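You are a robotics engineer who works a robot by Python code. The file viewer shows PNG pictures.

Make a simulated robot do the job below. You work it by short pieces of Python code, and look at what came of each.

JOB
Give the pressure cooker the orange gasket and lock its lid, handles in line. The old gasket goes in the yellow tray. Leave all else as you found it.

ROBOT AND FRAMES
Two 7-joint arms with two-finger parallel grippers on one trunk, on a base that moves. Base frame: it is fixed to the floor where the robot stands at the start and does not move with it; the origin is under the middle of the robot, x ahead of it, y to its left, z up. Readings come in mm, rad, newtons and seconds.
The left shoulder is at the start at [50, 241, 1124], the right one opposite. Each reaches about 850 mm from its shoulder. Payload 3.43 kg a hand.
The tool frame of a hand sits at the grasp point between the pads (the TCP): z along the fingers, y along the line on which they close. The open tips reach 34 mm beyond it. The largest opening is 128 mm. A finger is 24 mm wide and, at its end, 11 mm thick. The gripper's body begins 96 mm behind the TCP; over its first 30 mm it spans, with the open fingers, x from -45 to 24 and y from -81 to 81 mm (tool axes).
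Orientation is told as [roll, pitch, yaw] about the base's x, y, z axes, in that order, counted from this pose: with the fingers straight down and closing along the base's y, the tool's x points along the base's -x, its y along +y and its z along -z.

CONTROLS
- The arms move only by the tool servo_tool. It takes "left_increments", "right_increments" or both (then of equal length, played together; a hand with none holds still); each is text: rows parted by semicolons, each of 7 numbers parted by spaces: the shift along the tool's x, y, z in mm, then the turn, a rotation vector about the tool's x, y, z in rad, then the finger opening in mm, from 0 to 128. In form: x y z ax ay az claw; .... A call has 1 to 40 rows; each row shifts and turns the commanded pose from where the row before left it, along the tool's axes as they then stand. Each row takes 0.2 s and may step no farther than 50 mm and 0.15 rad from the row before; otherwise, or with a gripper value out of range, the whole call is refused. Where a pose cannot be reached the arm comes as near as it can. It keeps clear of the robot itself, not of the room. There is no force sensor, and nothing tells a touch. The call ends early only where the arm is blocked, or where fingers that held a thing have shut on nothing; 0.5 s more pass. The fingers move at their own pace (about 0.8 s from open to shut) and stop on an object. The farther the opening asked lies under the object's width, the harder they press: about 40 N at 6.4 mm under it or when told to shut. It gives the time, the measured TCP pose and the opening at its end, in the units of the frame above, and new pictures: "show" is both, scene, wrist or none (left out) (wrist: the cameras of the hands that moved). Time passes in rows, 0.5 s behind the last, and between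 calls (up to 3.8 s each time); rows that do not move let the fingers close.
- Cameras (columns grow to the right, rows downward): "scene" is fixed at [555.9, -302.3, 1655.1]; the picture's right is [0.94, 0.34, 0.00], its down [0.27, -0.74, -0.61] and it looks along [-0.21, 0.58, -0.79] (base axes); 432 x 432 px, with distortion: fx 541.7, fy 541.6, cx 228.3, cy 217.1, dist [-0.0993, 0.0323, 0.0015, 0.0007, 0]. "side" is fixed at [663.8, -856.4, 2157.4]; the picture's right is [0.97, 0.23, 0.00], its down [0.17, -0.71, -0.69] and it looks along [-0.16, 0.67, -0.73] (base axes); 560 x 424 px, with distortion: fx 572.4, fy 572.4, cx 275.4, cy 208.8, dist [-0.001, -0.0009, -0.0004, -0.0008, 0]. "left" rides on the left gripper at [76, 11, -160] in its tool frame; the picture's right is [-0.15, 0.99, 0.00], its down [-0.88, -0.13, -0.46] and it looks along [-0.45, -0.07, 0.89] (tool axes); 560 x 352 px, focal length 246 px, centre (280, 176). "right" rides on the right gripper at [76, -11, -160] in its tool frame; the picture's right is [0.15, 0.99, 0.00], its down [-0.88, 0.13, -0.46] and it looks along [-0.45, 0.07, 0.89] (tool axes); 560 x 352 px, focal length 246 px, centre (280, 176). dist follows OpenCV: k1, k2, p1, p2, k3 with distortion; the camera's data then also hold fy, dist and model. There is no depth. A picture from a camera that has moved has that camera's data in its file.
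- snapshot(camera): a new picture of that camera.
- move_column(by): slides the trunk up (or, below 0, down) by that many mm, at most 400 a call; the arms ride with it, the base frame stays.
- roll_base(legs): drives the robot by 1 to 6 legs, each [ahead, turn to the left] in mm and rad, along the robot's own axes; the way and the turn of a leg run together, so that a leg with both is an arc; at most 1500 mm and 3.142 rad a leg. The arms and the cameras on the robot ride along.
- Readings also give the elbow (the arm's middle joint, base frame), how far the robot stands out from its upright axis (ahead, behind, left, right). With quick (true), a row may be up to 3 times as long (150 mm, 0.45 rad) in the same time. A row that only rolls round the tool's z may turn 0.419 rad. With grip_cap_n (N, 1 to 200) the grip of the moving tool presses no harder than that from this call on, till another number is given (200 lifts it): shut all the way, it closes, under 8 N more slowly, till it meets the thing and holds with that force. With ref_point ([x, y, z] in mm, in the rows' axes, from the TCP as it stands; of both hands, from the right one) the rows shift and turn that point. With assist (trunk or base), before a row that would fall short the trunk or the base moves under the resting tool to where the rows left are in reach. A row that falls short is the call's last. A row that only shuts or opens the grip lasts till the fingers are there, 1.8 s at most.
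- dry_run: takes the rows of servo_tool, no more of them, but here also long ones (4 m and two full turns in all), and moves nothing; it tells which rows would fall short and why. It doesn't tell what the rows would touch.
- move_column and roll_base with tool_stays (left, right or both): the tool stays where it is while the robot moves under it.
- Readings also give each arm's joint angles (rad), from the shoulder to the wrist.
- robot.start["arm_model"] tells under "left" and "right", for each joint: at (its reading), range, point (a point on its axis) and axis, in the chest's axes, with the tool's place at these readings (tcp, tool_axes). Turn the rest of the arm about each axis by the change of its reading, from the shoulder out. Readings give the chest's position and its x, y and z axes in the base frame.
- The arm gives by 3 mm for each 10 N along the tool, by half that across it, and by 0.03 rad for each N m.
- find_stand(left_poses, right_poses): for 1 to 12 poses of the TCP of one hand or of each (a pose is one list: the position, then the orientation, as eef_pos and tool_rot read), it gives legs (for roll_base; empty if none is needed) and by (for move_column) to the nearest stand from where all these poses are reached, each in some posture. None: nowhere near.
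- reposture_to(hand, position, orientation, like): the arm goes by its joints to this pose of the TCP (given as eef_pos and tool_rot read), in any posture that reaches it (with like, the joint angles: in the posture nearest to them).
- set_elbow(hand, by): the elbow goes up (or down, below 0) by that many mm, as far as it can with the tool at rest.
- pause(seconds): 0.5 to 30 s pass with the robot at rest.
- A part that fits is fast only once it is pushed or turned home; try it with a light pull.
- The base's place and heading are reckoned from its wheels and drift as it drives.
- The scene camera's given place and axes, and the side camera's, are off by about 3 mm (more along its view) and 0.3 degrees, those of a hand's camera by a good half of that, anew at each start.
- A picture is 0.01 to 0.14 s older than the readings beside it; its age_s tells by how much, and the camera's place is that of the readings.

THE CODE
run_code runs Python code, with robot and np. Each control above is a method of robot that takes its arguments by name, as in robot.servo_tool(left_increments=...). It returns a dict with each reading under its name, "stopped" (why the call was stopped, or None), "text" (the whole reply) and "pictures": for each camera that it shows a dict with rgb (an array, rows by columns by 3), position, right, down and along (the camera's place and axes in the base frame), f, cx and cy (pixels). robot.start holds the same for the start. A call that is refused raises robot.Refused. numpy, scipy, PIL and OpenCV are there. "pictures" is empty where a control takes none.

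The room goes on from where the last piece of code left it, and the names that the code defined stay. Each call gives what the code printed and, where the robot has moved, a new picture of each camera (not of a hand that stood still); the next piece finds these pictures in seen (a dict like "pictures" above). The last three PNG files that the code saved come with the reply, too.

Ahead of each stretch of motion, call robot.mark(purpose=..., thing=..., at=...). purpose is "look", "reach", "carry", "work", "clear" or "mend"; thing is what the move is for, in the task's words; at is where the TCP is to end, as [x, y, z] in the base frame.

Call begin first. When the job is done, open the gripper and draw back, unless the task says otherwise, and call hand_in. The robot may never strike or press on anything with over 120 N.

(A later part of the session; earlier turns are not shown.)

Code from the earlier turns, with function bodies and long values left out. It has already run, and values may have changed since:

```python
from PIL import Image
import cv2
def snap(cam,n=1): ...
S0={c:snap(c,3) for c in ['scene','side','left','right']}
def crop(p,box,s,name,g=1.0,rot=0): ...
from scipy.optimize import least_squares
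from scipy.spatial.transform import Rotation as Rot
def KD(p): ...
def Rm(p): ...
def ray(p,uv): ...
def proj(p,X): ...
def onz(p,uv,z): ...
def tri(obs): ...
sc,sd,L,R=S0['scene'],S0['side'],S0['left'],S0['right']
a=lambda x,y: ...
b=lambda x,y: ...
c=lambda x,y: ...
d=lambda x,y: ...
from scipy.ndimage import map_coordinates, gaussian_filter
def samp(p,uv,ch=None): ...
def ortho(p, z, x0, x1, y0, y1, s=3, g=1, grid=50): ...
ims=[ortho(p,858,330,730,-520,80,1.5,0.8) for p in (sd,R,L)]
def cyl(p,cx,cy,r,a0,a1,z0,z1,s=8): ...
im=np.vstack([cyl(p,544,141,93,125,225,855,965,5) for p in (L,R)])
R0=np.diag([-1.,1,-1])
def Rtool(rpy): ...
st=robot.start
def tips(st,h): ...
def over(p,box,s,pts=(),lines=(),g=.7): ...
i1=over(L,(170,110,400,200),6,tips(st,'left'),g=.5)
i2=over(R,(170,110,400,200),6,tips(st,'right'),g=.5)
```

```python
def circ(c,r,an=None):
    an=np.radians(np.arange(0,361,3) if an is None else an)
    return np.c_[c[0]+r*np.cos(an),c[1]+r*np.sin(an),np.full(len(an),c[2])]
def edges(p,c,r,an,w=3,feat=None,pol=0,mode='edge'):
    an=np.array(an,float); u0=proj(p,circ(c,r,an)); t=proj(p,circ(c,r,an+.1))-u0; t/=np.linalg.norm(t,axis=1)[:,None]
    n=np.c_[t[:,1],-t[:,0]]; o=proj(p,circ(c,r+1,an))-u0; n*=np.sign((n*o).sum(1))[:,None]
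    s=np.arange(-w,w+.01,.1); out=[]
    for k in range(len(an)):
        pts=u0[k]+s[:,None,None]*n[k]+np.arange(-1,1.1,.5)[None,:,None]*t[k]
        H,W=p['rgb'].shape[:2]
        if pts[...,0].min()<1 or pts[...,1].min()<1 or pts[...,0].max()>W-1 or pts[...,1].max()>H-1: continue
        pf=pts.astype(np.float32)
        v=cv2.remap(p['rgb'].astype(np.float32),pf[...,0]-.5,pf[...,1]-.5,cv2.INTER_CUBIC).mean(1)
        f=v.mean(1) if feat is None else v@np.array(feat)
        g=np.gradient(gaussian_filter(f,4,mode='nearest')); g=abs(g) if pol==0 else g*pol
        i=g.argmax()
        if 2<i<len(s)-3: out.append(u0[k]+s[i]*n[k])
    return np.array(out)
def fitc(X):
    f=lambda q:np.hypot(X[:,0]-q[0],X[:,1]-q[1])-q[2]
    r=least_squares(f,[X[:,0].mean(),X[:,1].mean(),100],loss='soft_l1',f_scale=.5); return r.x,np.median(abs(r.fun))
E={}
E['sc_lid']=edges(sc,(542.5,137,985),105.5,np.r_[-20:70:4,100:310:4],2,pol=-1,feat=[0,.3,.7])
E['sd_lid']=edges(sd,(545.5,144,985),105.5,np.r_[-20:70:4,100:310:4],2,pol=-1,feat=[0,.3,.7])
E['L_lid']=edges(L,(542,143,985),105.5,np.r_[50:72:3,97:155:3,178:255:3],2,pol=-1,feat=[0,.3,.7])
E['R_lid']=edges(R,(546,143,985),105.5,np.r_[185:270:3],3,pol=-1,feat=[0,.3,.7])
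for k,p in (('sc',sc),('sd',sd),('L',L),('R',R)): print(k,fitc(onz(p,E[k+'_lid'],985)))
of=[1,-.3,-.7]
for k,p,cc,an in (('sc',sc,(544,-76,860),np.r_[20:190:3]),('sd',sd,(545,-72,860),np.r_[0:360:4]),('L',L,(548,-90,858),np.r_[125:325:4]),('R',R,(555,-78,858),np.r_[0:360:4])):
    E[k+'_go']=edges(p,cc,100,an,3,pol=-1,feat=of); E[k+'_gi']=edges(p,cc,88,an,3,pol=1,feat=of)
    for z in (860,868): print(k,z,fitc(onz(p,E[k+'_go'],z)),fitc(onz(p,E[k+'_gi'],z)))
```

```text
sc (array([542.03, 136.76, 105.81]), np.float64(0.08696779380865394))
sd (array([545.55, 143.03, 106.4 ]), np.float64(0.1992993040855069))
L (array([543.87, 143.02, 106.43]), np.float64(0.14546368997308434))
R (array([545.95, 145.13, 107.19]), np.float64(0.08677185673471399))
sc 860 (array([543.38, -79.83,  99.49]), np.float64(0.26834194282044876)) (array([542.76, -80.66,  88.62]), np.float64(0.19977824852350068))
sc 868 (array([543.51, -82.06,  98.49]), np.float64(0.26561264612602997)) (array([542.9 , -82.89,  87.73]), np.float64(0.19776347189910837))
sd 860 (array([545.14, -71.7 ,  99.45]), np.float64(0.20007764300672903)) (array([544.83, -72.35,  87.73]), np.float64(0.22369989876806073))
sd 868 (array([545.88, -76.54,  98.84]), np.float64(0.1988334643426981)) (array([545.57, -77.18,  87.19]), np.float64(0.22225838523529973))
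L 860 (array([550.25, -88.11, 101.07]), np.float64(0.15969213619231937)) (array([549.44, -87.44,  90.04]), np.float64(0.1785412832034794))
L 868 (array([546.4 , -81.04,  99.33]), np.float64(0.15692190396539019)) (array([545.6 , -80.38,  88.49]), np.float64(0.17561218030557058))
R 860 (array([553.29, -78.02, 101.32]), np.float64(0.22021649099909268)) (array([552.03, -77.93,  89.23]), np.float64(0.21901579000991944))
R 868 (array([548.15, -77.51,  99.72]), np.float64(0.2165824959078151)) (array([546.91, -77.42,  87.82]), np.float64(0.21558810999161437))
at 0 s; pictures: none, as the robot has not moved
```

```python
CAL={k:np.zeros(6) for k in('scene','side','left','right')}
def cor(p,cam=None,v=None):
    cam=cam or p['cam']; v=CAL[cam] if v is None else v
    M=Rm(p); U,_,Vt=np.linalg.svd(M); M=U@Vt
    q=dict(p); q['position']=np.array(p['position'])+M.T@v[:3]
    M2=Rot.from_rotvec(v[3:]*1e-3).as_matrix()@M
    q['right'],q['down'],q['along']=M2; return q
for k in S0: S0[k]['cam']=k
def cres(p,uv,c,r):
    X=onz(p,uv,c[2]); dd=X[:,:2]-c[:2]; rr=np.linalg.norm(dd,axis=1)
    dist=np.linalg.norm(X-p['position'],axis=1)
    return (rr-r)*p['f']/dist
PIC={'sc':sc,'sd':sd,'L':L,'R':R}
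PT={'valve':[('sc',a(537,545)),('L',b(357,630)),('sd',c(590,292))],
'dot':[('sc',a(838,633)),('sd',c(743,331))],
'small':[('sc',a(458,770)),('sd',c(561,398)),('R',d(983,572))],
'lf-':[('sc',a(696,121)),('L',b(1100,465)),('sd',c(660,93))],
'lf+':[('sc',a(756,138)),('L',b(1097,518)),('sd',c(693,99))],
'ln-':[('sc',a(604,342)),('L',b(771,479)),('sd',c(617,205))],
'ln+':[('sc',a(665,363)),('L',b(776,532)),('sd',c(652,213))],
'tc':[('sc',a(308,176)),('L',(344,90)),('sd',c(463,150)),('R',d(1408,357))],
'm1':[('sc',a(320,215)),('L',(330,101)),('sd',c(472,175)),('R',d(1370,376))],
'm2':[('sc',a(1040,463)),('L',b(1080,577)),('sd',c(869,264))]}
# fingertip offsets seen (observed - projected, px)
KN=[]
for h,offs in (('left',[(-1.3,2.0),(-0.8,1.8)]),('right',[(-2.6,3.4),(-1.9,3.0)])):
    T=tips(st,h)
    for X,o in zip((T[2:4].mean(0),T[4:6].mean(0)),offs): KN.append(('sc',X,proj(sc,X)+np.array(o)+[0,.7]))
for h,offs in (('left',[(1.6,0.2),(1.7,-0.1)]),('right',[(1.5,.6),(1.2,.4)])):
    T=tips(st,h)
    for X,o in zip((T[2:4].mean(0),T[4:6].mean(0)),offs): KN.append(('sd',X,proj(sd,X)+np.array(o)+[0,.5]))
PAR={'lid':np.array([544,141,986,105.7]),'g':np.array([546,-79,870,98.5,88.5,9])}
for k,o in PT.items(): PAR['p_'+k]=tri([(PIC[n],uv) for n,uv in o])[0]
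for k in CAL: PAR['c_'+k]=np.zeros(6)
def base_terms(Q,C):
    r=[]
    for n in ('sc','sd','L','R'):
        r.append(cres(C[n],E[n+'_lid'],Q['lid'][:3],Q['lid'][3])/.8)
        g=Q['g']; lo=g[:3]-[0,0,g[5]]
        r.append(np.minimum(cres(C[n],E[n+'_go'],g[:3],g[3]),cres(C[n],E[n+'_go'],lo,g[3]))/1.2)
        r.append(np.maximum(cres(C[n],E[n+'_gi'],g[:3],g[4]),cres(C[n],E[n+'_gi'],lo,g[4]))/1.2)
    return r
TERMS=[base_terms]
def BA(verbose=True):
    for n,p in PIC.items():
        if p['cam'] in('left','right') and 'n_'+n not in PAR: PAR['n_'+n]=np.zeros(6)
    for k,o in PT.items():
        if 'p_'+k not in PAR: PAR['p_'+k]=tri([(PIC[n],uv) for n,uv in o])[0]
    keys=list(PAR); idx=np.cumsum([0]+[len(PAR[k]) for k in keys])
    un=lambda x:{k:x[idx[i]:idx[i+1]] for i,k in enumerate(keys)}
    cams=lambda Q:{n:cor(p,None,Q['c_'+p['cam']]+Q.get('n_'+n,0)) for n,p in PIC.items()}
    def f(x):
        Q=un(x); C=cams(Q); r=[]
        for k in CAL: r.append(Q['c_'+k]/(np.array([2,2,4,3.5,3.5,3.5])*(1 if k in('scene','side') else .6)))
        for k in Q:
            if k.startswith('n_'): r.append(Q[k]/np.array([.7,.7,.7,2.5,2.5,2.5]))
        for k,o in PT.items():
            for n,uv in o: r.append((proj(C[n],Q['p_'+k])-uv)/.6)
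        for n,X,uv in KN: r.append((proj(C[n],X)-uv)/1.0)
        for T in TERMS: r+=T(Q,C)
        return np.concatenate(r)
    s=least_squares(f,np.concatenate([PAR[k] for k in keys]),loss='soft_l1')
    Q=un(s.x); sg=un(np.sqrt(np.diag(np.linalg.pinv(s.jac.T@s.jac))))
    for k in keys:
        PAR[k]=Q[k].copy()
        if verbose and not k.startswith('n_'): print(k,Q[k],sg[k])
    for k in CAL: CAL[k]=PAR['c_'+k].copy()
    print('rms',np.sqrt((s.fun**2).mean()))
    return cams(Q)
C=BA()
Image.fromarray(over(C['L'],(225,165,350,230),11,g=.45)).save('a.png')
Image.fromarray(over(C['sc'],(320,155,385,240),12,g=.45)).save('b.png')
Image.fromarray(over(C['sd'],(190,330,400,424),6,g=.8)).save('c.png')
```

```text
lid [542.66 142.97 985.06 106.19] [0.83 1.1  1.59 0.3 ]
g [543.44 -77.8  871.04  98.38  87.69   1.63] [0.98 1.06 2.11 0.38 0.36 0.98]
p_valve [ 543.    143.44 1043.74] [1.11 1.3  1.78]
p_dot [632.81 185.72 984.03] [ 1.49  7.68 10.12]
p_small [ 538.07   93.56 1000.  ] [1.06 1.58 2.45]
p_lf- [551.99 368.44 993.7 ] [1.25 1.94 2.3 ]
p_lf+ [572.68 366.6  994.28] [1.24 1.88 2.18]
p_ln- [542.86 263.52 992.65] [1.14 1.55 2.01]
p_ln+ [563.41 261.53 992.96] [1.15 1.57 2.01]
p_tc [408.02 429.73 847.21] [1.28 2.59 3.29]
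p_m1 [421.87 400.38 857.33] [1.24 2.29 3.63]
p_m2 [705.58 374.89 860.4 ] [1.67 2.35 3.  ]
c_scene [ 1.35 -3.26  0.81 -1.85 -1.08 -0.42] [1.57 1.64 1.7  2.22 2.1  1.87]
c_side [-0.36 -0.85  0.67  0.22  1.49  0.39] [1.85 1.97 3.17 1.33 1.28 2.13]
c_left [-0.65 -0.53  0.64 -0.13 -0.29 -0.49] [1.22 1.1  1.34 1.89 1.88 1.89]
c_right [-0.69 -1.14  0.21 -0.64 -0.39  0.18] [1.17 1.37 1.42 1.99 1.87 1.86]
rms 0.2574317473761918
at 0 s; pictures: a.png, b.png, c.png
```

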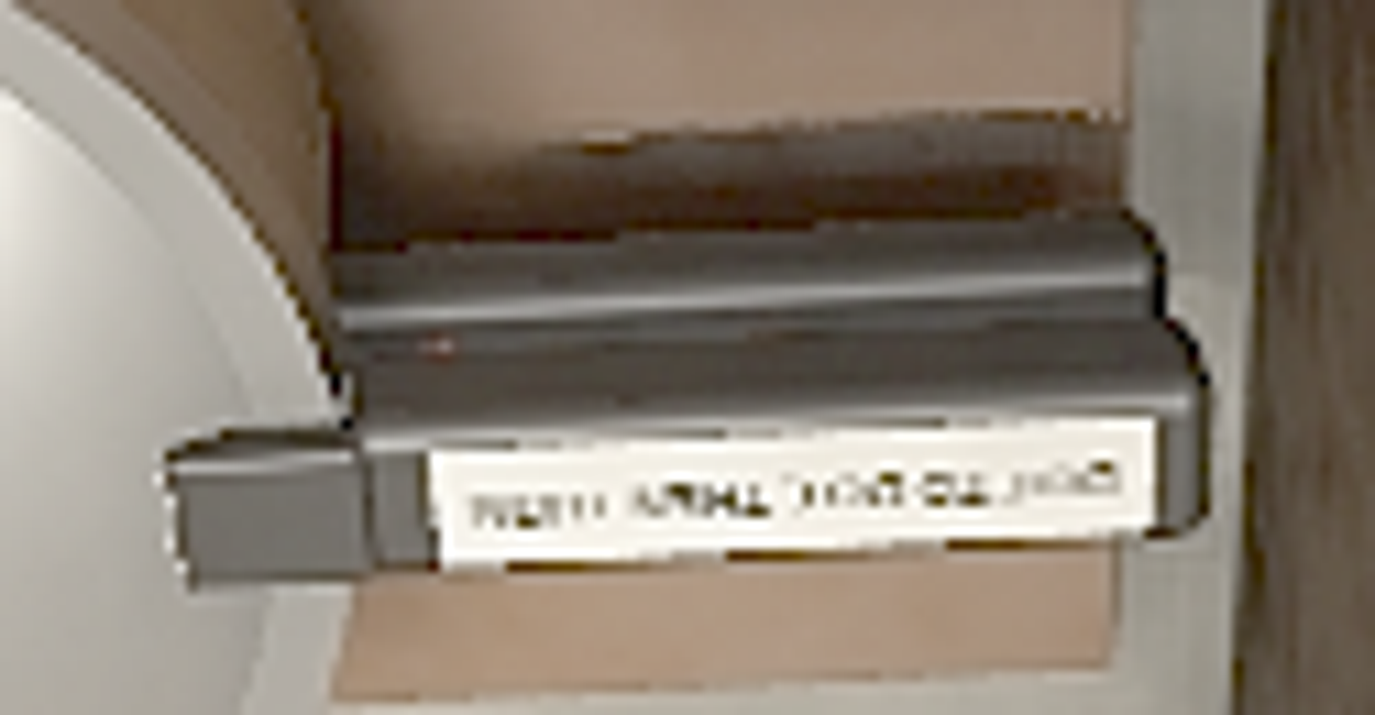

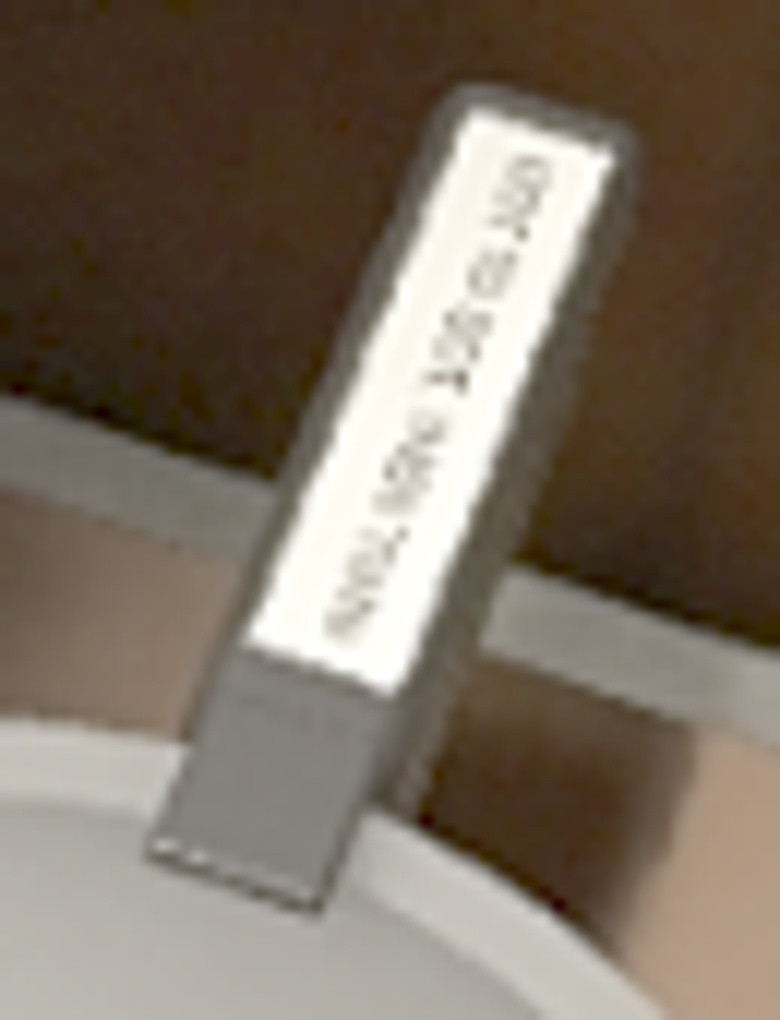

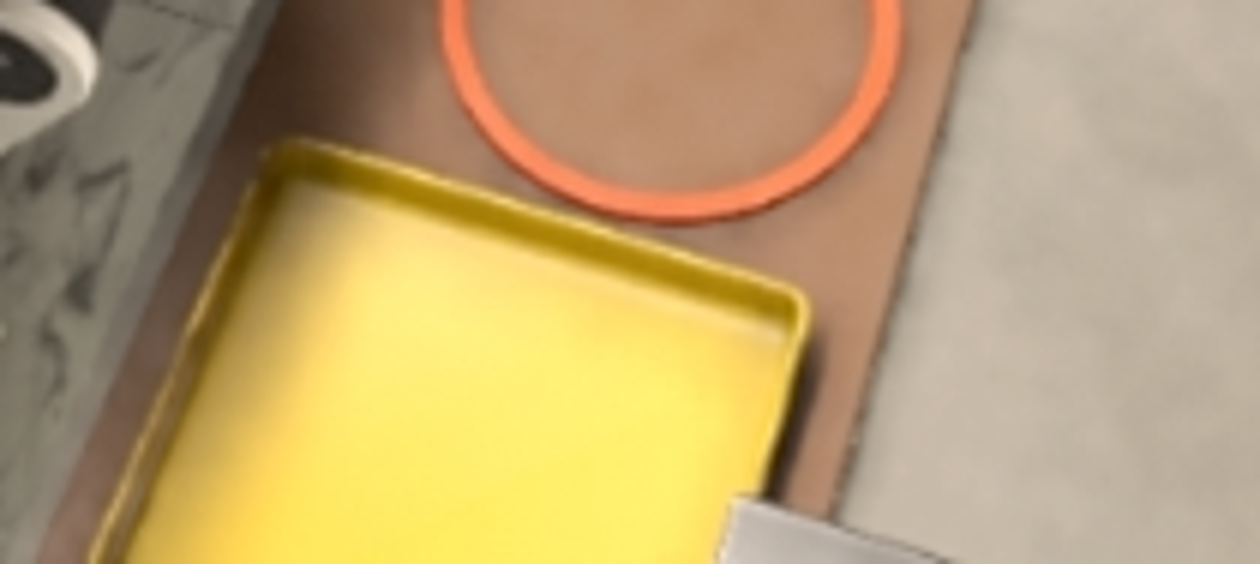

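```python
PC=np.array([542.8,143.2]); A0=np.radians(85.0)
er=np.array([np.cos(A0),np.sin(A0),0]); et=np.array([-np.sin(A0),np.cos(A0),0]); O=np.r_[PC,0]
def onplane(p,uv,P0,n):
    d=ray(p,uv); return p['position']+d*((P0-p['position'])@n)/(d@n)
loc=lambda X:np.array([(X-O)@er,(X-O)@et,X[2]])
e=lambda x,y:(225+x/11,165+y/11); f_=lambda x,y:(320+x/12,155+y/12)
for nm,uv in (('lid h bottom',e(800,337)),('pot h hilite',e(800,292)),('pot h bottom',e(800,225)),('lid h hilite',e(800,420)),('end',e(1208,400)),('end2',e(1165,280))):
    print(nm,[loc(onplane(C['L'],uv,O+et*w,et)) for w in (11,13)])
print('dot',loc(onplane(C['L'],e(440,345),O+et*6,et)))
for uv in (f_(340,350),f_(545,400),f_(148,858),f_(322,912),f_(540,97)): print(loc(onz(C['sc'],uv,992)))
for k in ('lf-','lf+','ln-','ln+'): print(k,loc(PAR['p_'+k]))
for n,uv in PT['dot']:
    X=onz(C[n],uv,985.5); print('dot',X,np.degrees(np.arctan2(X[1]-PC[1],X[0]-PC[0])),np.hypot(*(X[:2]-PC)))
g_=lambda x,y:(190+x/6,330+y/6)
print('tray',tri([(C['sd'],g_(805,292)),(C['R'],d(574,520))]),tri([(C['sd'],g_(805,292)),(C['L'],(68,237))]))
for uv in (d(236,178),d(570,519),d(262,425)): print(onz(C['R'],uv,888))
for uv in (g_(275,138),g_(805,292),g_(88,560)): print(onz(C['sd'],uv,888))
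h_=lambda x,y:(x/2.4,y/2.4)
for uv in (h_(703,463),h_(1152,567),h_(1098,1010)): print('table',onz(C['sd'],uv,855))
# pot base
for n,uvs in (('sc',[a(300,1068),a(400,1110),a(500,1115),a(600,1083),a(680,1020),a(215,985)]),('L',[b(400,150),b(500,135),b(600,157),b(680,225)])):
    for r_ in (88,91,94):
        zz=[least_squares(lambda z:np.hypot(*(onz(C[n],uv,z[0])[:2]-PC))-r_,[860]).x[0] for uv in uvs]; print(n,r_,np.array(zz))
for n,uvs in (('sc',[a(500,1023),a(600,1022),a(400,1000)]),('L',[b(600,235),b(560,222)])):
    print('skirt bottom',np.array([least_squares(lambda z:np.hypot(*(onz(C[n],uv,z[0])[:2]-PC))-106,[960]).x[0] for uv in uvs]))
```

```text
lid h bottom [array([175.68,  11.  , 968.15]), array([175.53,  13.  , 971.38])]
pot h hilite [array([176.55,  11.  , 954.66]), array([176.39,  13.  , 958.02])]
pot h bottom [array([177.95,  11.  , 933.09]), array([177.77,  13.  , 936.64])]
lid h hilite [array([174.2 ,  11.  , 991.13]), array([174.06,  13.  , 994.15])]
end [array([233.68,  11.  , 991.31]), array([233.  ,  13.  , 994.33])]
end2 [array([233.79,  11.  , 956.8 ]), array([233.11,  13.  , 960.13])]
dot [118.97   6.   956.9 ]
[174.67  14.32 992.  ]
[177.85 -13.85 992.  ]
[ 80.44  11.35 992.  ]
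[ 81.58 -11.62 992.  ]
[232.87   2.34 992.  ]
lf- [225.19  10.47 993.7 ]
lf+ [225.15 -10.3  994.28]
ln- [119.87  10.42 992.65]
ln+ [119.67 -10.22 992.96]
dot [632.68 184.72 985.5 ] 24.792668248070825 99.01035454783106
dot [632.71 184.21 985.5 ] 24.517883383833162 98.82181221016837
tray (array([ 624.24, -203.01,  890.92]), [array([ 0.2, -0.2]), array([-0.2, -0.2])]) (array([ 624.59, -204.84,  894.06]), [array([ 0.3, -0.1]), array([-0.2, -0.3])])
[ 382.81 -412.33  888.  ]
[ 626.77 -206.75  888.  ]
[ 571.02 -433.85  888.  ]
[ 399.69 -186.04  888.  ]
[ 623.71 -202.08  888.  ]
[ 381.13 -372.08  888.  ]
table [410.02 425.14 855.  ]
table [995.15 377.14 855.  ]
table [ 942.55 -216.39  855.  ]
sc 88 [852.69 856.1  859.7  865.16 867.61 844.68]
sc 91 [860.06 862.88 867.08 874.97 887.21 855.83]
sc 94 [867.37 869.66 874.39 884.33 902.26 866.28]
L 88 [849.61 854.48 848.44 849.75]
L 91 [867.19 863.11 855.86 858.37]
L 94 [881.47 871.59 863.27 866.85]
skirt bottom [965.97 964.2  967.17]
skirt bottom [951.56 957.81]
at 0 s; pictures: none, as the robot has not moved
```

```python
from scipy.spatial.transform import Slerp
from scipy.interpolate import PchipInterpolator
def RY(deg): return Rot.from_euler('z',np.radians(deg)).as_matrix()@R0
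CMD={h:[np.array(st[h+'_eef_pos'],float),Rtool(st[h+'_tool_rot']),128.] for h in('left','right')}
CMD['left'][0]=np.array([402.4,310.4,1163.3]); CMD['left'][1]=R0.copy(); CMD['right'][1]=Rtool([.002,-.001,0])
LAST=[st]
def path(h,wps,v=38,w=.125,n=None,start=None,ramp=2.5):
    p0,r0,o0=start or CMD[h]
    Ps=np.array([p0]+[x[0] for x in wps],float); Rs=Rot.from_matrix([r0]+[x[1] for x in wps]); Os=[o0]+[x[2] for x in wps]
    dl=np.maximum(np.linalg.norm(np.diff(Ps,axis=0),axis=1)/v,(Rs[:-1].inv()*Rs[1:]).magnitude()/w); dl=np.maximum(dl,1e-3)
    T=np.r_[0,np.cumsum(dl)]; fp=PchipInterpolator(T,Ps); fr=Slerp(T,Rs)
    N=n or max(2,int(np.ceil(T[-1]+min(ramp,T[-1]+.5))))
    while True:
        t=(np.arange(N)+.5); vel=np.minimum(1,np.minimum(t,N-t)/ramp); s=np.clip(np.cumsum(vel)/vel.sum()*T[-1],0,T[-1])
        out=[(fp(x),fr(x).as_matrix(),float(np.interp(x,T,Os))) for x in s]
        if n or np.linalg.norm(np.diff([p0]+[o[0] for o in out],axis=0),axis=1).max()<49: return out
        N+=1
def rows(h,poses,start=None):
    p,r,o=start or CMD[h]; out=[]
    for q,s,oo in poses:
        out.append(' '.join('%.5f'%x for x in np.r_[r.T@(q-p),Rot.from_matrix(r.T@s).as_rotvec(),oo])); p,r=q,s
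    return '; '.join(out)
def rep(r,hs):
    print('t',r['t'],'stopped',r['stopped'],'chest',r['chest position'])
    for h in hs:
        print(h,r[h+'_eef_pos'],r[h+'_tool_rot'],'open',r[h+'_opening'],'elbow',r[h+'_elbow'],'q',r[h+'_joint angles'])
        print('   err',np.array(r[h+'_eef_pos'])-CMD[h][0],'mrad',1e3*Rot.from_matrix(Rtool(r[h+'_tool_rot'])@CMD[h][1].T).as_rotvec())
def go(left=None,right=None,**kw):
    arg={}; D={h:x for h,x in(('left',left),('right',right)) if x}
    N=max(len(x) for x in D.values())
    for h in D: D[h]=list(D[h])+[D[h][-1]]*(N-len(D[h])); arg[h+'_increments']=rows(h,D[h])
    r=robot.servo_tool(**arg,**kw); LAST[0]=r
    for h in D:
        CMD[h]=[np.array(D[h][-1][0],float),D[h][-1][1],D[h][-1][2]]
    rep(r,D)
    if r['stopped']: print(r['text'])
    return r
RG=123.
def hpose(ang,z,o,c=None):
    c=PC if c is None else c; t=np.radians(ang)
    return (np.array([c[0]+RG*np.cos(t),c[1]+RG*np.sin(t),z]),RY(ang-180),o)
test=[hpose(85,1060,60),hpose(85,998,60)]+[hpose(x,998,0) for x in(100,115,130,145)]+[hpose(145,1070,0),hpose(145,1090,0,(370,240))]
print(robot.dry_run(left_increments=rows('left',test))['text'])
test[-1]=hpose(145,1090,0,(740,215))
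print(robot.dry_run(left_increments=rows('left',test))['text'])
print(len(path('left',[hpose(85,1060,60)])))
```

```text
left hand would fall short: row 1, 2, 3, 4, 5, 6, 7, 8 (row 1: the arm would meet the robot's body; short by 114.0 mm and 0.995 rad; another posture of the arm reaches the last pose; with assist the robot looks for a place from which the rows are in reach)
left hand would fall short: row 1, 2, 3, 4, 5, 6, 7, 8 (row 1: the arm would meet the robot's body; short by 114.0 mm and 0.995 rad; the last pose is in reach with the trunk moved by 50.0 mm; with assist the robot looks for a place from which the rows are in reach)
16
at 0 s; pictures: scene, side
```

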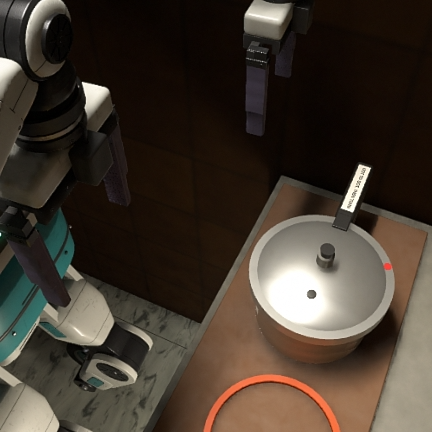

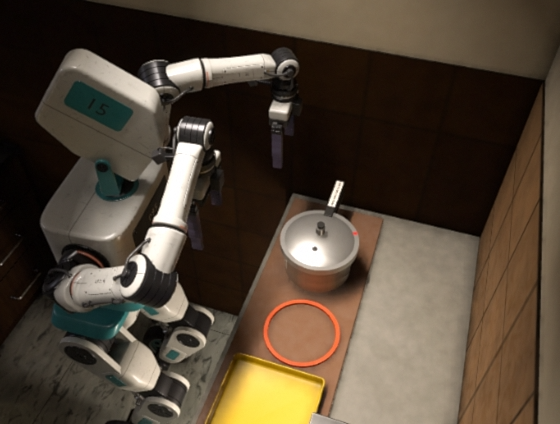

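```python
AM=robot.start['arm_model']
def FK(h,q,chest=None):
    m=AM[h]; Rr=np.eye(3); t=np.zeros(3); pts=[]
    ch=np.array(LAST[0]['chest position'] if chest is None else chest,float)
    for i in range(7):
        P_=np.array(m['point'][i]); pts.append(Rr@P_+t+ch); ax=np.array(m['axis'][i]); ax/=np.linalg.norm(ax)
        Ri=Rot.from_rotvec(ax*(q[i]-m['at'][i])).as_matrix(); t=t+Rr@(P_-Ri@P_); Rr=Rr@Ri
    return Rr@np.array(m['tcp'])+t+ch,Rr@np.array(m['tool_axes']).T,np.array(pts)
def IK(h,p,Rt,q0,fix=None,chest=None):
    rg=np.array(AM[h]['range'])
    def f(q):
        a_,b_,pts=FK(h,q,chest); r=np.r_[a_-p,200*Rot.from_matrix(b_@Rt.T).as_rotvec(),.05*(q-q0)]
        return np.r_[r,100*(q[fix[0]]-fix[1])] if fix else r
    s=least_squares(f,np.clip(q0,rg[:,0]+1e-3,rg[:,1]-1e-3),bounds=rg.T); return s.x,np.linalg.norm(s.fun[:6])
for P_ in (hpose(85,1060,60),hpose(85,998,60),hpose(145,998,60)):
    q=np.array(st['left_joint angles'])
    print(P_[0])
    for j3 in (2.5,2.1,1.7,1.3,.9,.5):
        q,e_=IK('left',P_[0],P_[1],q,(2,j3)); print('  ',q,round(e_,1),FK('left',q)[2][3])
pl=path('left',[hpose(85,1060,60)])
print(robot.dry_run(left_increments=rows('left',pl))['text'])
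print(robot.dry_run(left_increments=rows('left',[(hpose(85,1060,60)[0],R0,60)]))['text'])
print(robot.dry_run(left_increments=rows('left',[(hpose(85,1060,60)[0],R0,60),hpose(85,1060,60)]))['text'])
print(robot.dry_run(left_increments=rows('left',[(CMD['left'][0],RY(-95),60)]))['text'])
```

```text
[ 553.52  265.73 1060.  ]
   [ 2.35 -0.31  2.5   1.16  0.65  1.43  1.07] 0.0 [ 274.45  156.89 1321.77]
   [ 2.17 -0.4   2.14  1.09  0.95  1.62  0.95] 8.0 [ 296.5   135.49 1280.92]
   [ 1.96 -0.4   1.72  0.97  1.28  1.85  0.91] 19.2 [ 322.39  138.17 1232.18]
   [ 1.77 -0.4   1.31  0.99  1.6   2.01  0.88] 18.0 [ 336.02  137.75 1186.93]
   [ 1.67 -0.4   1.12  1.02  1.74  2.01  0.88] 27.8 [ 339.91  136.57 1162.18]
   [ 1.56 -0.4   0.92  1.07  1.88  2.01  0.89] 45.9 [ 341.52  134.6  1132.71]
[553.52 265.73 998.  ]
   [ 2.27 -0.35  2.5   1.26  0.72  1.29  1.02] 0.0 [ 286.22  146.16 1302.18]
   [ 2.09 -0.4   2.18  1.15  0.98  1.51  0.92] 14.6 [ 308.61  135.06 1259.63]
   [ 1.85 -0.4   1.73  1.    1.32  1.77  0.89] 28.3 [ 332.42  138.14 1202.13]
   [ 1.61 -0.4   1.24  1.04  1.71  1.99  0.86] 25.3 [ 341.99  137.36 1143.86]
   [ 1.49 -0.4   1.02  1.09  1.88  2.01  0.87] 25.7 [ 341.76  135.61 1112.41]
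   [ 1.37 -0.4   0.8   1.17  2.02  2.01  0.9 ] 39.5 [ 337.6   133.23 1079.11]
[442.04 213.75 998.  ]
   [ 2.48 -0.4   2.57  1.65  0.8   1.32  1.88] 50.1 [ 241.38  129.99 1342.27]
   [ 2.48 -0.4   2.57  1.65  0.8   1.32  1.88] 50.1 [ 241.38  129.99 1342.27]
   [ 2.41 -0.4   2.48  1.6   0.85  1.41  1.84] 61.6 [ 255.59  131.28 1329.59]
   [ 1.82 -0.4   1.68  1.12  1.35  2.01  1.81] 111.9 [ 334.48  138.27 1194.38]
   [ 1.72 -0.4   1.5   1.1   1.48  2.01  1.81] 119.5 [ 339.66  138.33 1168.36]
   [ 1.56 -0.4   1.22  1.07  1.69  2.01  1.87] 134.8 [ 342.58  137.24 1127.26]
left hand would fall short: row 8, 9 (row 8: the arm would meet the robot's body; short by 9.0 mm and 0.07 rad; another posture of the arm reaches the last pose; with assist the robot looks for a place from which the rows are in reach)
left hand would fall short: row 1 (row 1: the arm would meet the robot's body; short by 102.0 mm and 0.0 rad; another posture of the arm reaches the last pose; with assist the robot looks for a place from which the rows are in reach)
left hand would fall short: row 1, 2 (row 1: the arm would meet the robot's body; short by 102.0 mm and 0.0 rad; another posture of the arm reaches the last pose; with assist the robot looks for a place from which the rows are in reach)
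every row is in reach
at 0 s; pictures: scene, side
```

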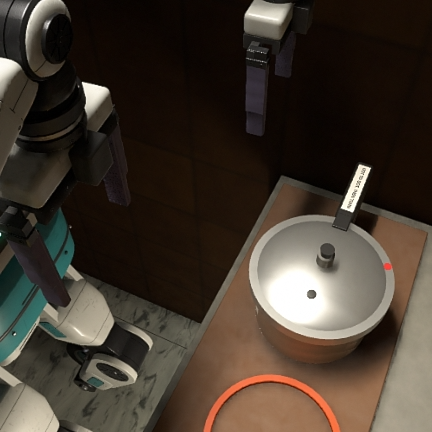

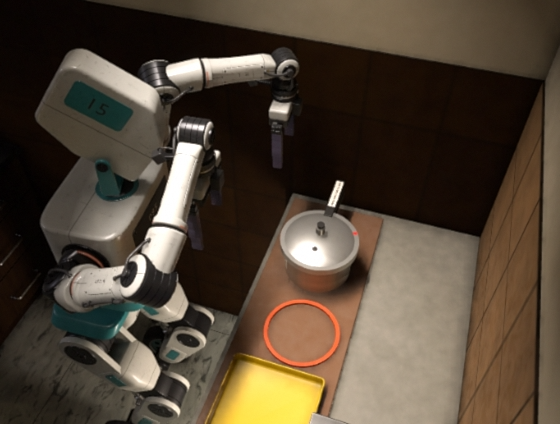

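```python
print('wall',onz(C['sd'],h_(573,757),0),onz(C['sd'],h_(500,742),0),onz(C['sc'],(196,322),0),onz(C['sc'],(85,277),0),onz(C['L'],(305,2),0),onz(C['R'],d(1148,0),0))
def tobase(P_,bx,by,th,dz):
    M=Rot.from_euler('z',np.radians(-th)).as_matrix()
    return (M@(np.array(P_[0])-[bx,by,dz]),M@P_[1],P_[2])
def gpose(c,ang,z,o,r=93.):
    t=np.radians(ang); return (np.array([c[0]+r*np.cos(t),c[1]+r*np.sin(t),z]),RY(ang-270),o)
GC=np.array([543.4,-77.8]); TC=np.array([503.,-309.])
LP=[hpose(85,1060,60),hpose(85,998,60),hpose(115,998,0),hpose(145,998,0),hpose(145,1060,0)]
RP=[gpose(PC,220,1070,40),gpose(PC,220,1000,40),gpose(PC,220,1060,40),gpose(TC,220,990,40),gpose(TC,220,900,40),gpose(GC,220,980,40),gpose(GC,220,896,40)]
for cand in [(0,0,-10,0),(0,0,-15,0),(0,0,-20,0),(50,-7,-15,0),(70,-12,-20,0),(50,-7,-15,100),(70,-12,-20,100),(50,-7,-15,-100),(0,0,0,-200),(60,-100,0,0),(60,-100,0,100)]:
    q=np.array(st['left_joint angles']); o=[]
    for P_ in LP:
        T=tobase(P_,*cand); q,e_=IK('left',T[0],T[1],q,(2,2.55)); o.append((round(q[0],2),round(q[1],2),round(e_)))
    dr=np.linalg.norm(tobase(RP[0],*cand)[0]+[0,0,236]-[50,-241,1124])
    print(cand,np.array(o).tolist(),round(dr))
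    print('   L',robot.dry_run(left_increments=rows('left',[tobase(P_,*cand) for P_ in LP]))['text'][:150])
    print('   R',robot.dry_run(right_increments=rows('right',[tobase(P_,*cand) for P_ in RP]))['text'][:150])
```

```text
wall [175.88 462.5    0.  ] [ 35.17 462.07   0.  ] [170.52 454.13   0.  ] [-270.99  482.52    0.  ] [152.04 460.12   0.  ] [151.37 458.91   0.  ]
(0, 0, -10, 0) [[2.5, -0.14, 0.0], [2.42, -0.16, 0.0], [2.56, -0.28, 0.0], [2.64, -0.4, 15.0], [2.76, -0.4, 10.0]] 598
   L left hand would fall short: row 4, 5 (row 4: the arm would meet the robot's body; short by 55.0 mm and 0.436 rad; another posture of the arm reaches t
   R right hand would fall short: row 1, 2, 3 (row 1: the arm would meet the robot's body; short by 47.0 mm and 0.122 rad; another posture of the arm reach
(0, 0, -15, 0) [[2.59, -0.05, 0.0], [2.49, -0.06, 0.0], [2.63, -0.17, 0.0], [2.7, -0.39, 0.0], [2.83, -0.37, 0.0]] 614
   L left hand would fall short: row 4, 5 (row 4: the arm would meet the robot's body; short by 47.0 mm and 0.384 rad; another posture of the arm reaches t
   R right hand would fall short: row 1, 2, 3, 4 (row 1: the arm would meet the robot's body; short by 87.0 mm and 0.175 rad; another posture of the arm re
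(0, 0, -20, 0) [[2.69, 0.06, 0.0], [2.59, 0.06, 0.0], [2.74, -0.02, 0.0], [2.79, -0.26, 0.0], [2.92, -0.26, 0.0]] 630
   L every row is in reach
   R right hand would fall short: row 1, 2, 3, 4 (row 1: the arm would meet the robot's body; short by 121.0 mm and 0.209 rad; another posture of the arm r
(50, -7, -15, 0) [[2.73, -0.09, 0.0], [2.62, -0.09, 0.0], [2.76, -0.19, 0.0], [2.83, -0.4, 4.0], [2.97, -0.4, 2.0]] 580
   L left hand would fall short: row 4, 5 (row 4: the arm would meet the robot's body; short by 38.0 mm and 0.314 rad; another posture of the arm reaches t
   R right hand would fall short: row 1, 2, 3, 4 (row 1: the arm would meet the robot's body; short by 65.0 mm and 0.14 rad; another posture of the arm rea
(70, -12, -20, 0) [[2.9, 0.04, 0.0], [2.8, 0.07, 0.0], [2.96, -0.01, 0.0], [2.97, -0.31, 1.0], [2.97, -0.4, 13.0]] 582
   L left hand would fall short: row 4, 5 (row 4: the arm would meet the robot's body; short by 7.0 mm and 0.052 rad; another posture of the arm reaches th
   R right hand would fall short: row 1, 2, 3, 4 (row 1: the arm would meet the robot's body; short by 267.0 mm and 0.471 rad; another posture of the arm r
(50, -7, -15, 100) [[2.54, -0.09, 0.0], [2.39, -0.09, 0.0], [2.48, -0.18, 0.0], [2.51, -0.4, 4.0], [2.72, -0.4, 4.0]] 556
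   L left hand would fall short: row 4, 5 (row 4: the arm would meet the robot's body; short by 48.0 mm and 0.384 rad; another posture of the arm reaches t
   R right hand would fall short: row 1, 2, 3 (row 1: the arm would meet the robot's body; short by 49.0 mm and 0.087 rad; another posture of the arm reach
(70, -12, -20, 100) [[2.71, 0.08, 0.0], [2.54, 0.09, 0.0], [2.65, 0.04, 0.0], [2.61, -0.26, 0.0], [2.86, -0.28, 0.0]] 559
   L every row is in reach
   R right hand would fall short: row 1, 2, 3, 4 (row 1: the arm would meet the robot's body; short by 89.0 mm and 0.14 rad; another posture of the arm rea
(50, -7, -15, -100) [[2.82, -0.06, 0.0], [2.77, -0.08, 0.0], [2.94, -0.19, 0.0], [2.97, -0.4, 10.0], [2.97, -0.4, 17.0]] 618
   L left hand would fall short: row 4, 5 (row 4: the arm would meet the robot's body; short by 47.0 mm and 0.384 rad; another posture of the arm reaches t
   R right hand would fall short: row 1, 2, 3, 4 (row 1: the arm would meet the robot's body; short by 82.0 mm and 0.209 rad; another posture of the arm re
(0, 0, 0, -200) [[2.36, -0.06, 14.0], [2.38, -0.14, 0.0], [2.63, -0.3, 0.0], [2.75, -0.4, 14.0], [2.77, -0.38, 0.0]] 655
   L left hand would fall short: row 1, 4, 5 (row 1: joint 3, 6 at its end (1 is at the shoulder); short by 23.0 mm and 0.192 rad; another posture of the a
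   R right hand would fall short: row 1, 2, 3, 4 (row 1: the arm would meet the robot's body; short by 60.0 mm and 0.244 rad; another posture of the arm re
(60, -100, 0, 0) [[2.52, -0.13, 0.0], [2.43, -0.14, 0.0], [2.58, -0.22, 0.0], [2.68, -0.4, 1.0], [2.8, -0.39, 0.0]] 586
   L left hand would fall short: row 4, 5 (row 4: the arm would meet the robot's body; short by 48.0 mm and 0.384 rad; another posture of the arm reaches t
   R right hand would fall short: row 1, 2, 3 (row 1: the arm would meet the robot's body; short by 58.0 mm and 0.175 rad; another posture of the arm reach
(60, -100, 0, 100) [[2.36, -0.15, 0.0], [2.23, -0.16, 0.0], [2.35, -0.23, 0.0], [2.42, -0.4, 2.0], [2.59, -0.4, 1.0]] 564
   L left hand would fall short: row 4, 5 (row 4: the arm would meet the robot's body; short by 64.0 mm and 0.506 rad; another posture of the arm reaches t
   R right hand would fall short: row 1, 2, 3 (row 1: the arm would meet the robot's body; short by 46.0 mm and 0.122 rad; another posture of the arm reach
at 0 s; pictures: scene, side
```

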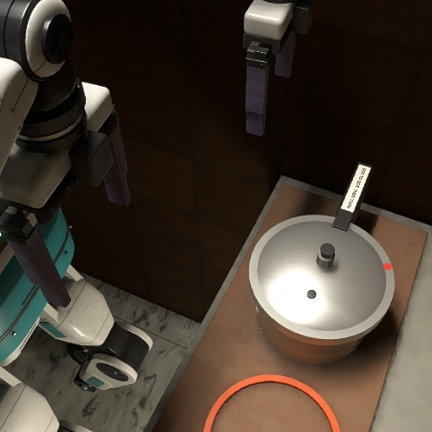

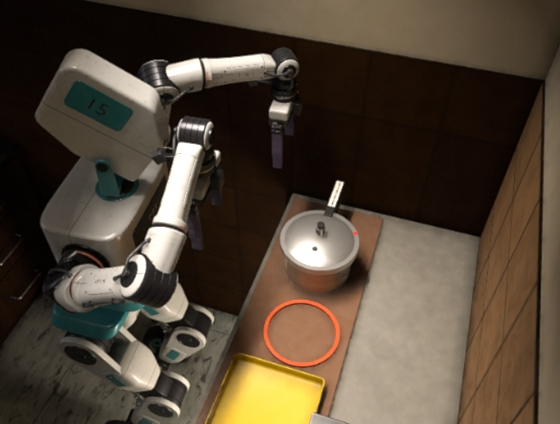

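```python
def dr2(LPs,RPs):
    N=max(len(LPs),len(RPs)); LPs=LPs+[LPs[-1]]*(N-len(LPs)); RPs=RPs+[RPs[-1]]*(N-len(RPs))
    return robot.dry_run(left_increments=rows('left',LPs),right_increments=rows('right',RPs))['text'][:170]
LP=[hpose(85,1060,60),hpose(85,998,60),hpose(83,996,60),hpose(115,998,0),hpose(149,996,0),hpose(145,998,0),hpose(145,1090,0)]
for bx,by,dz in ((0,0,0),(0,0,80),(35,-6,80)):
    for th in (-19,-21,-23):
        print((bx,by,dz,th),dr2([tobase(P_,bx,by,th,dz) for P_ in LP],[tuple(CMD['right'])]))
    park=tobase(LP[-1],bx,by,-21,dz)
    for th in (-2,-5,-8):
      for ga in (235,):
        RP=[gpose(PC,ga,1050,40),gpose(PC,ga,995,40),gpose(PC,ga,1040,40),gpose(TC,ga,990,40),gpose(TC,ga,900,40),gpose(GC,ga,980,40),gpose(GC,ga,896,40)]
        print('    R',th,ga,dr2([park],[tuple(CMD['right'])]+[tobase(P_,bx,by,th,dz) for P_ in RP]))
```

```text
(0, 0, 0, -19) every row is in reach
(0, 0, 0, -21) left hand would fall short: row 5 (row 5: the arm would meet the robot's body; short by 6.0 mm and 0.052 rad; another posture of the arm reaches the last pose; with assis
(0, 0, 0, -23) every row is in reach
    R -2 235 every row is in reach
    R -5 235 every row is in reach
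    R -8 235 right hand would fall short: row 2, 3, 4 (row 2: the arm would meet the robot's body; short by 24.0 mm and 0.035 rad; another posture of the arm reaches the last pose; wi
(0, 0, 80, -19) left hand would fall short: row 5 (row 5: the arm would meet the robot's body; short by 4.0 mm and 0.035 rad; another posture of the arm reaches the last pose; with assis
(0, 0, 80, -21) every row is in reach
(0, 0, 80, -23) every row is in reach
    R -2 235 every row is in reach
    R -5 235 every row is in reach
    R -8 235 every row is in reach
(35, -6, 80, -19) left hand would fall short: row 5 (row 5: the arm would meet the robot's body; short by 5.0 mm and 0.035 rad; another posture of the arm reaches the last pose; with assis
(35, -6, 80, -21) every row is in reach
(35, -6, 80, -23) every row is in reach
    R -2 235 every row is in reach
    R -5 235 every row is in reach
    R -8 235 every row is in reach
at 0 s; pictures: scene, side
```

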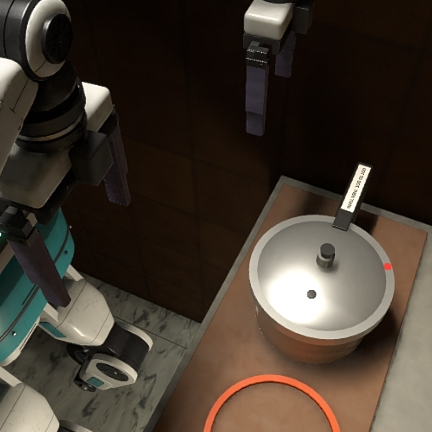

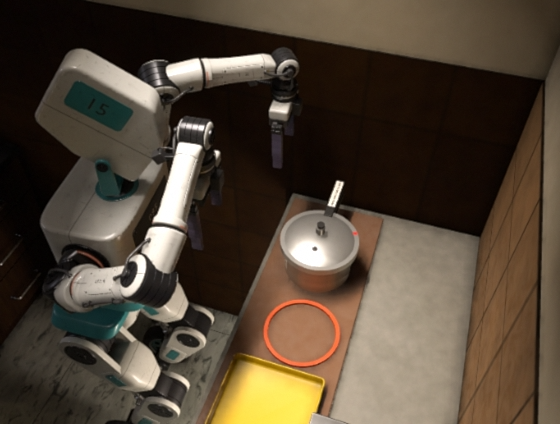

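```python
robot.mark(purpose='reach',thing='pressure cooker lid',at=[491,128,1163])
r=robot.roll_base(legs=[[0,float(np.radians(-23))]]); LAST[0]=r
print(r['text'])
```

```text
t: 1.7
left_eef_pos: [493.5, 122.6, 1162.8]
left_tool_rot: [-0.001, 0.001, -0.415]
left_opening: 128.3
left_joint angles: [2.869, -0.319, 2.548, 1.604, 0.414, 1.487, 2.567]
left_elbow: [199.1, 81.7, 1408.1]
right_eef_pos: [263.4, -152.3, 1203.6]
right_tool_rot: [0.002, 0.0, -0.411]
right_opening: 128.1
right_joint angles: [2.203, 0.267, -1.232, 1.597, -0.887, 1.981, -1.555]
right_elbow: [145.1, -396.0, 1308.8]
trunk travel left (down, up): [-295.0, 106.0]
robot x, y, heading: [0.8, -0.4, -0.421]
stands out: [450.0, 280.0, 392.0, 369.0]
chest position: [-0.1, 0.2, 1124.4]
chest axes: [[0.916, -0.4013, 0.0], [0.4013, 0.916, -0.0004], [0.0001, 0.0004, 1.0]]
at 2 s; pictures: scene, right, left, side
```

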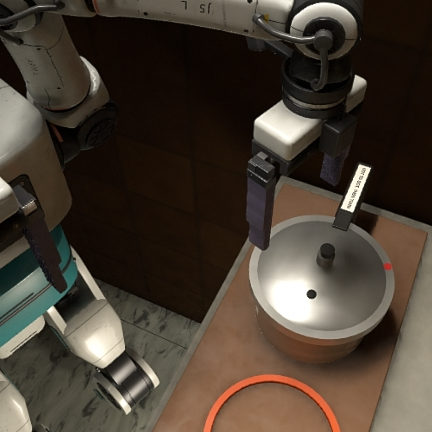

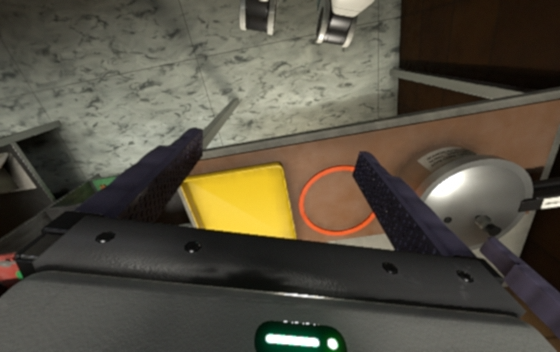

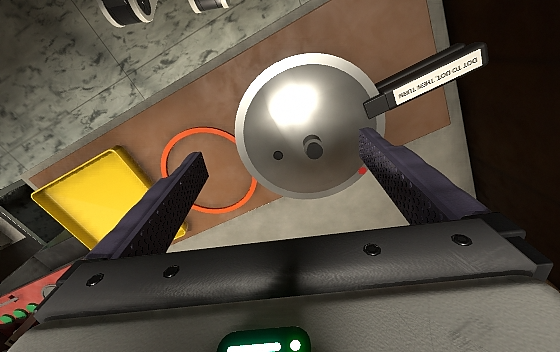

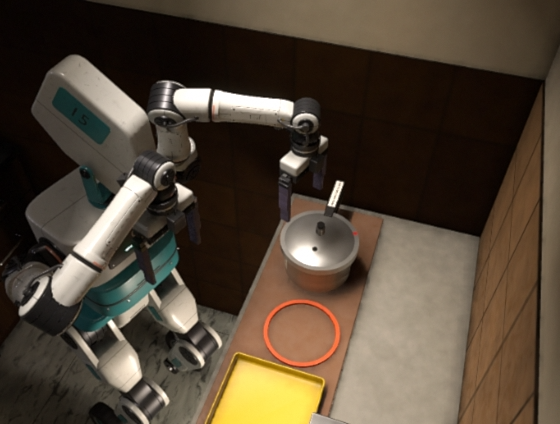

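```python
def S(cam): p=dict(seen[cam]); p['cam']=cam; return p
L1=S('left'); R1=S('right'); sc1=S('scene'); sd1=S('side'); r1=LAST[0]
ims=[ortho(cor(L1),985,420,670,20,400,2.4,0.8),ortho(cor(L1),993,420,670,20,400,2.4,0.8)]
for im,z in zip(ims,(985,993)):
    u=((circ(np.r_[PC,0],106)[:,:2]-[420,400])*[2.4,-2.4]); cv2.polylines(im,[u.round().astype(np.int32)],True,(0,255,0),1)
    u=(np.array([PAR['p_'+k][:2] for k in('lf-','lf+','ln+','ln-')])-[420,400])*[2.4,-2.4]; cv2.polylines(im,[u.round().astype(np.int32)],True,(0,255,0),1)
Image.fromarray(np.hstack(ims)).save('a.png')
Image.fromarray(over(L1,(220,30,500,210),5,g=.8)).save('b.png')
Image.fromarray(np.hstack([over(cor(sc1),(240,150,360,260),6,tips(r1,'left')),over(cor(sd1),(272,170,332,230),11,tips(r1,'left'))])).save('c.png')
```

```text
at 2 s; pictures: a.png, b.png, c.png
```

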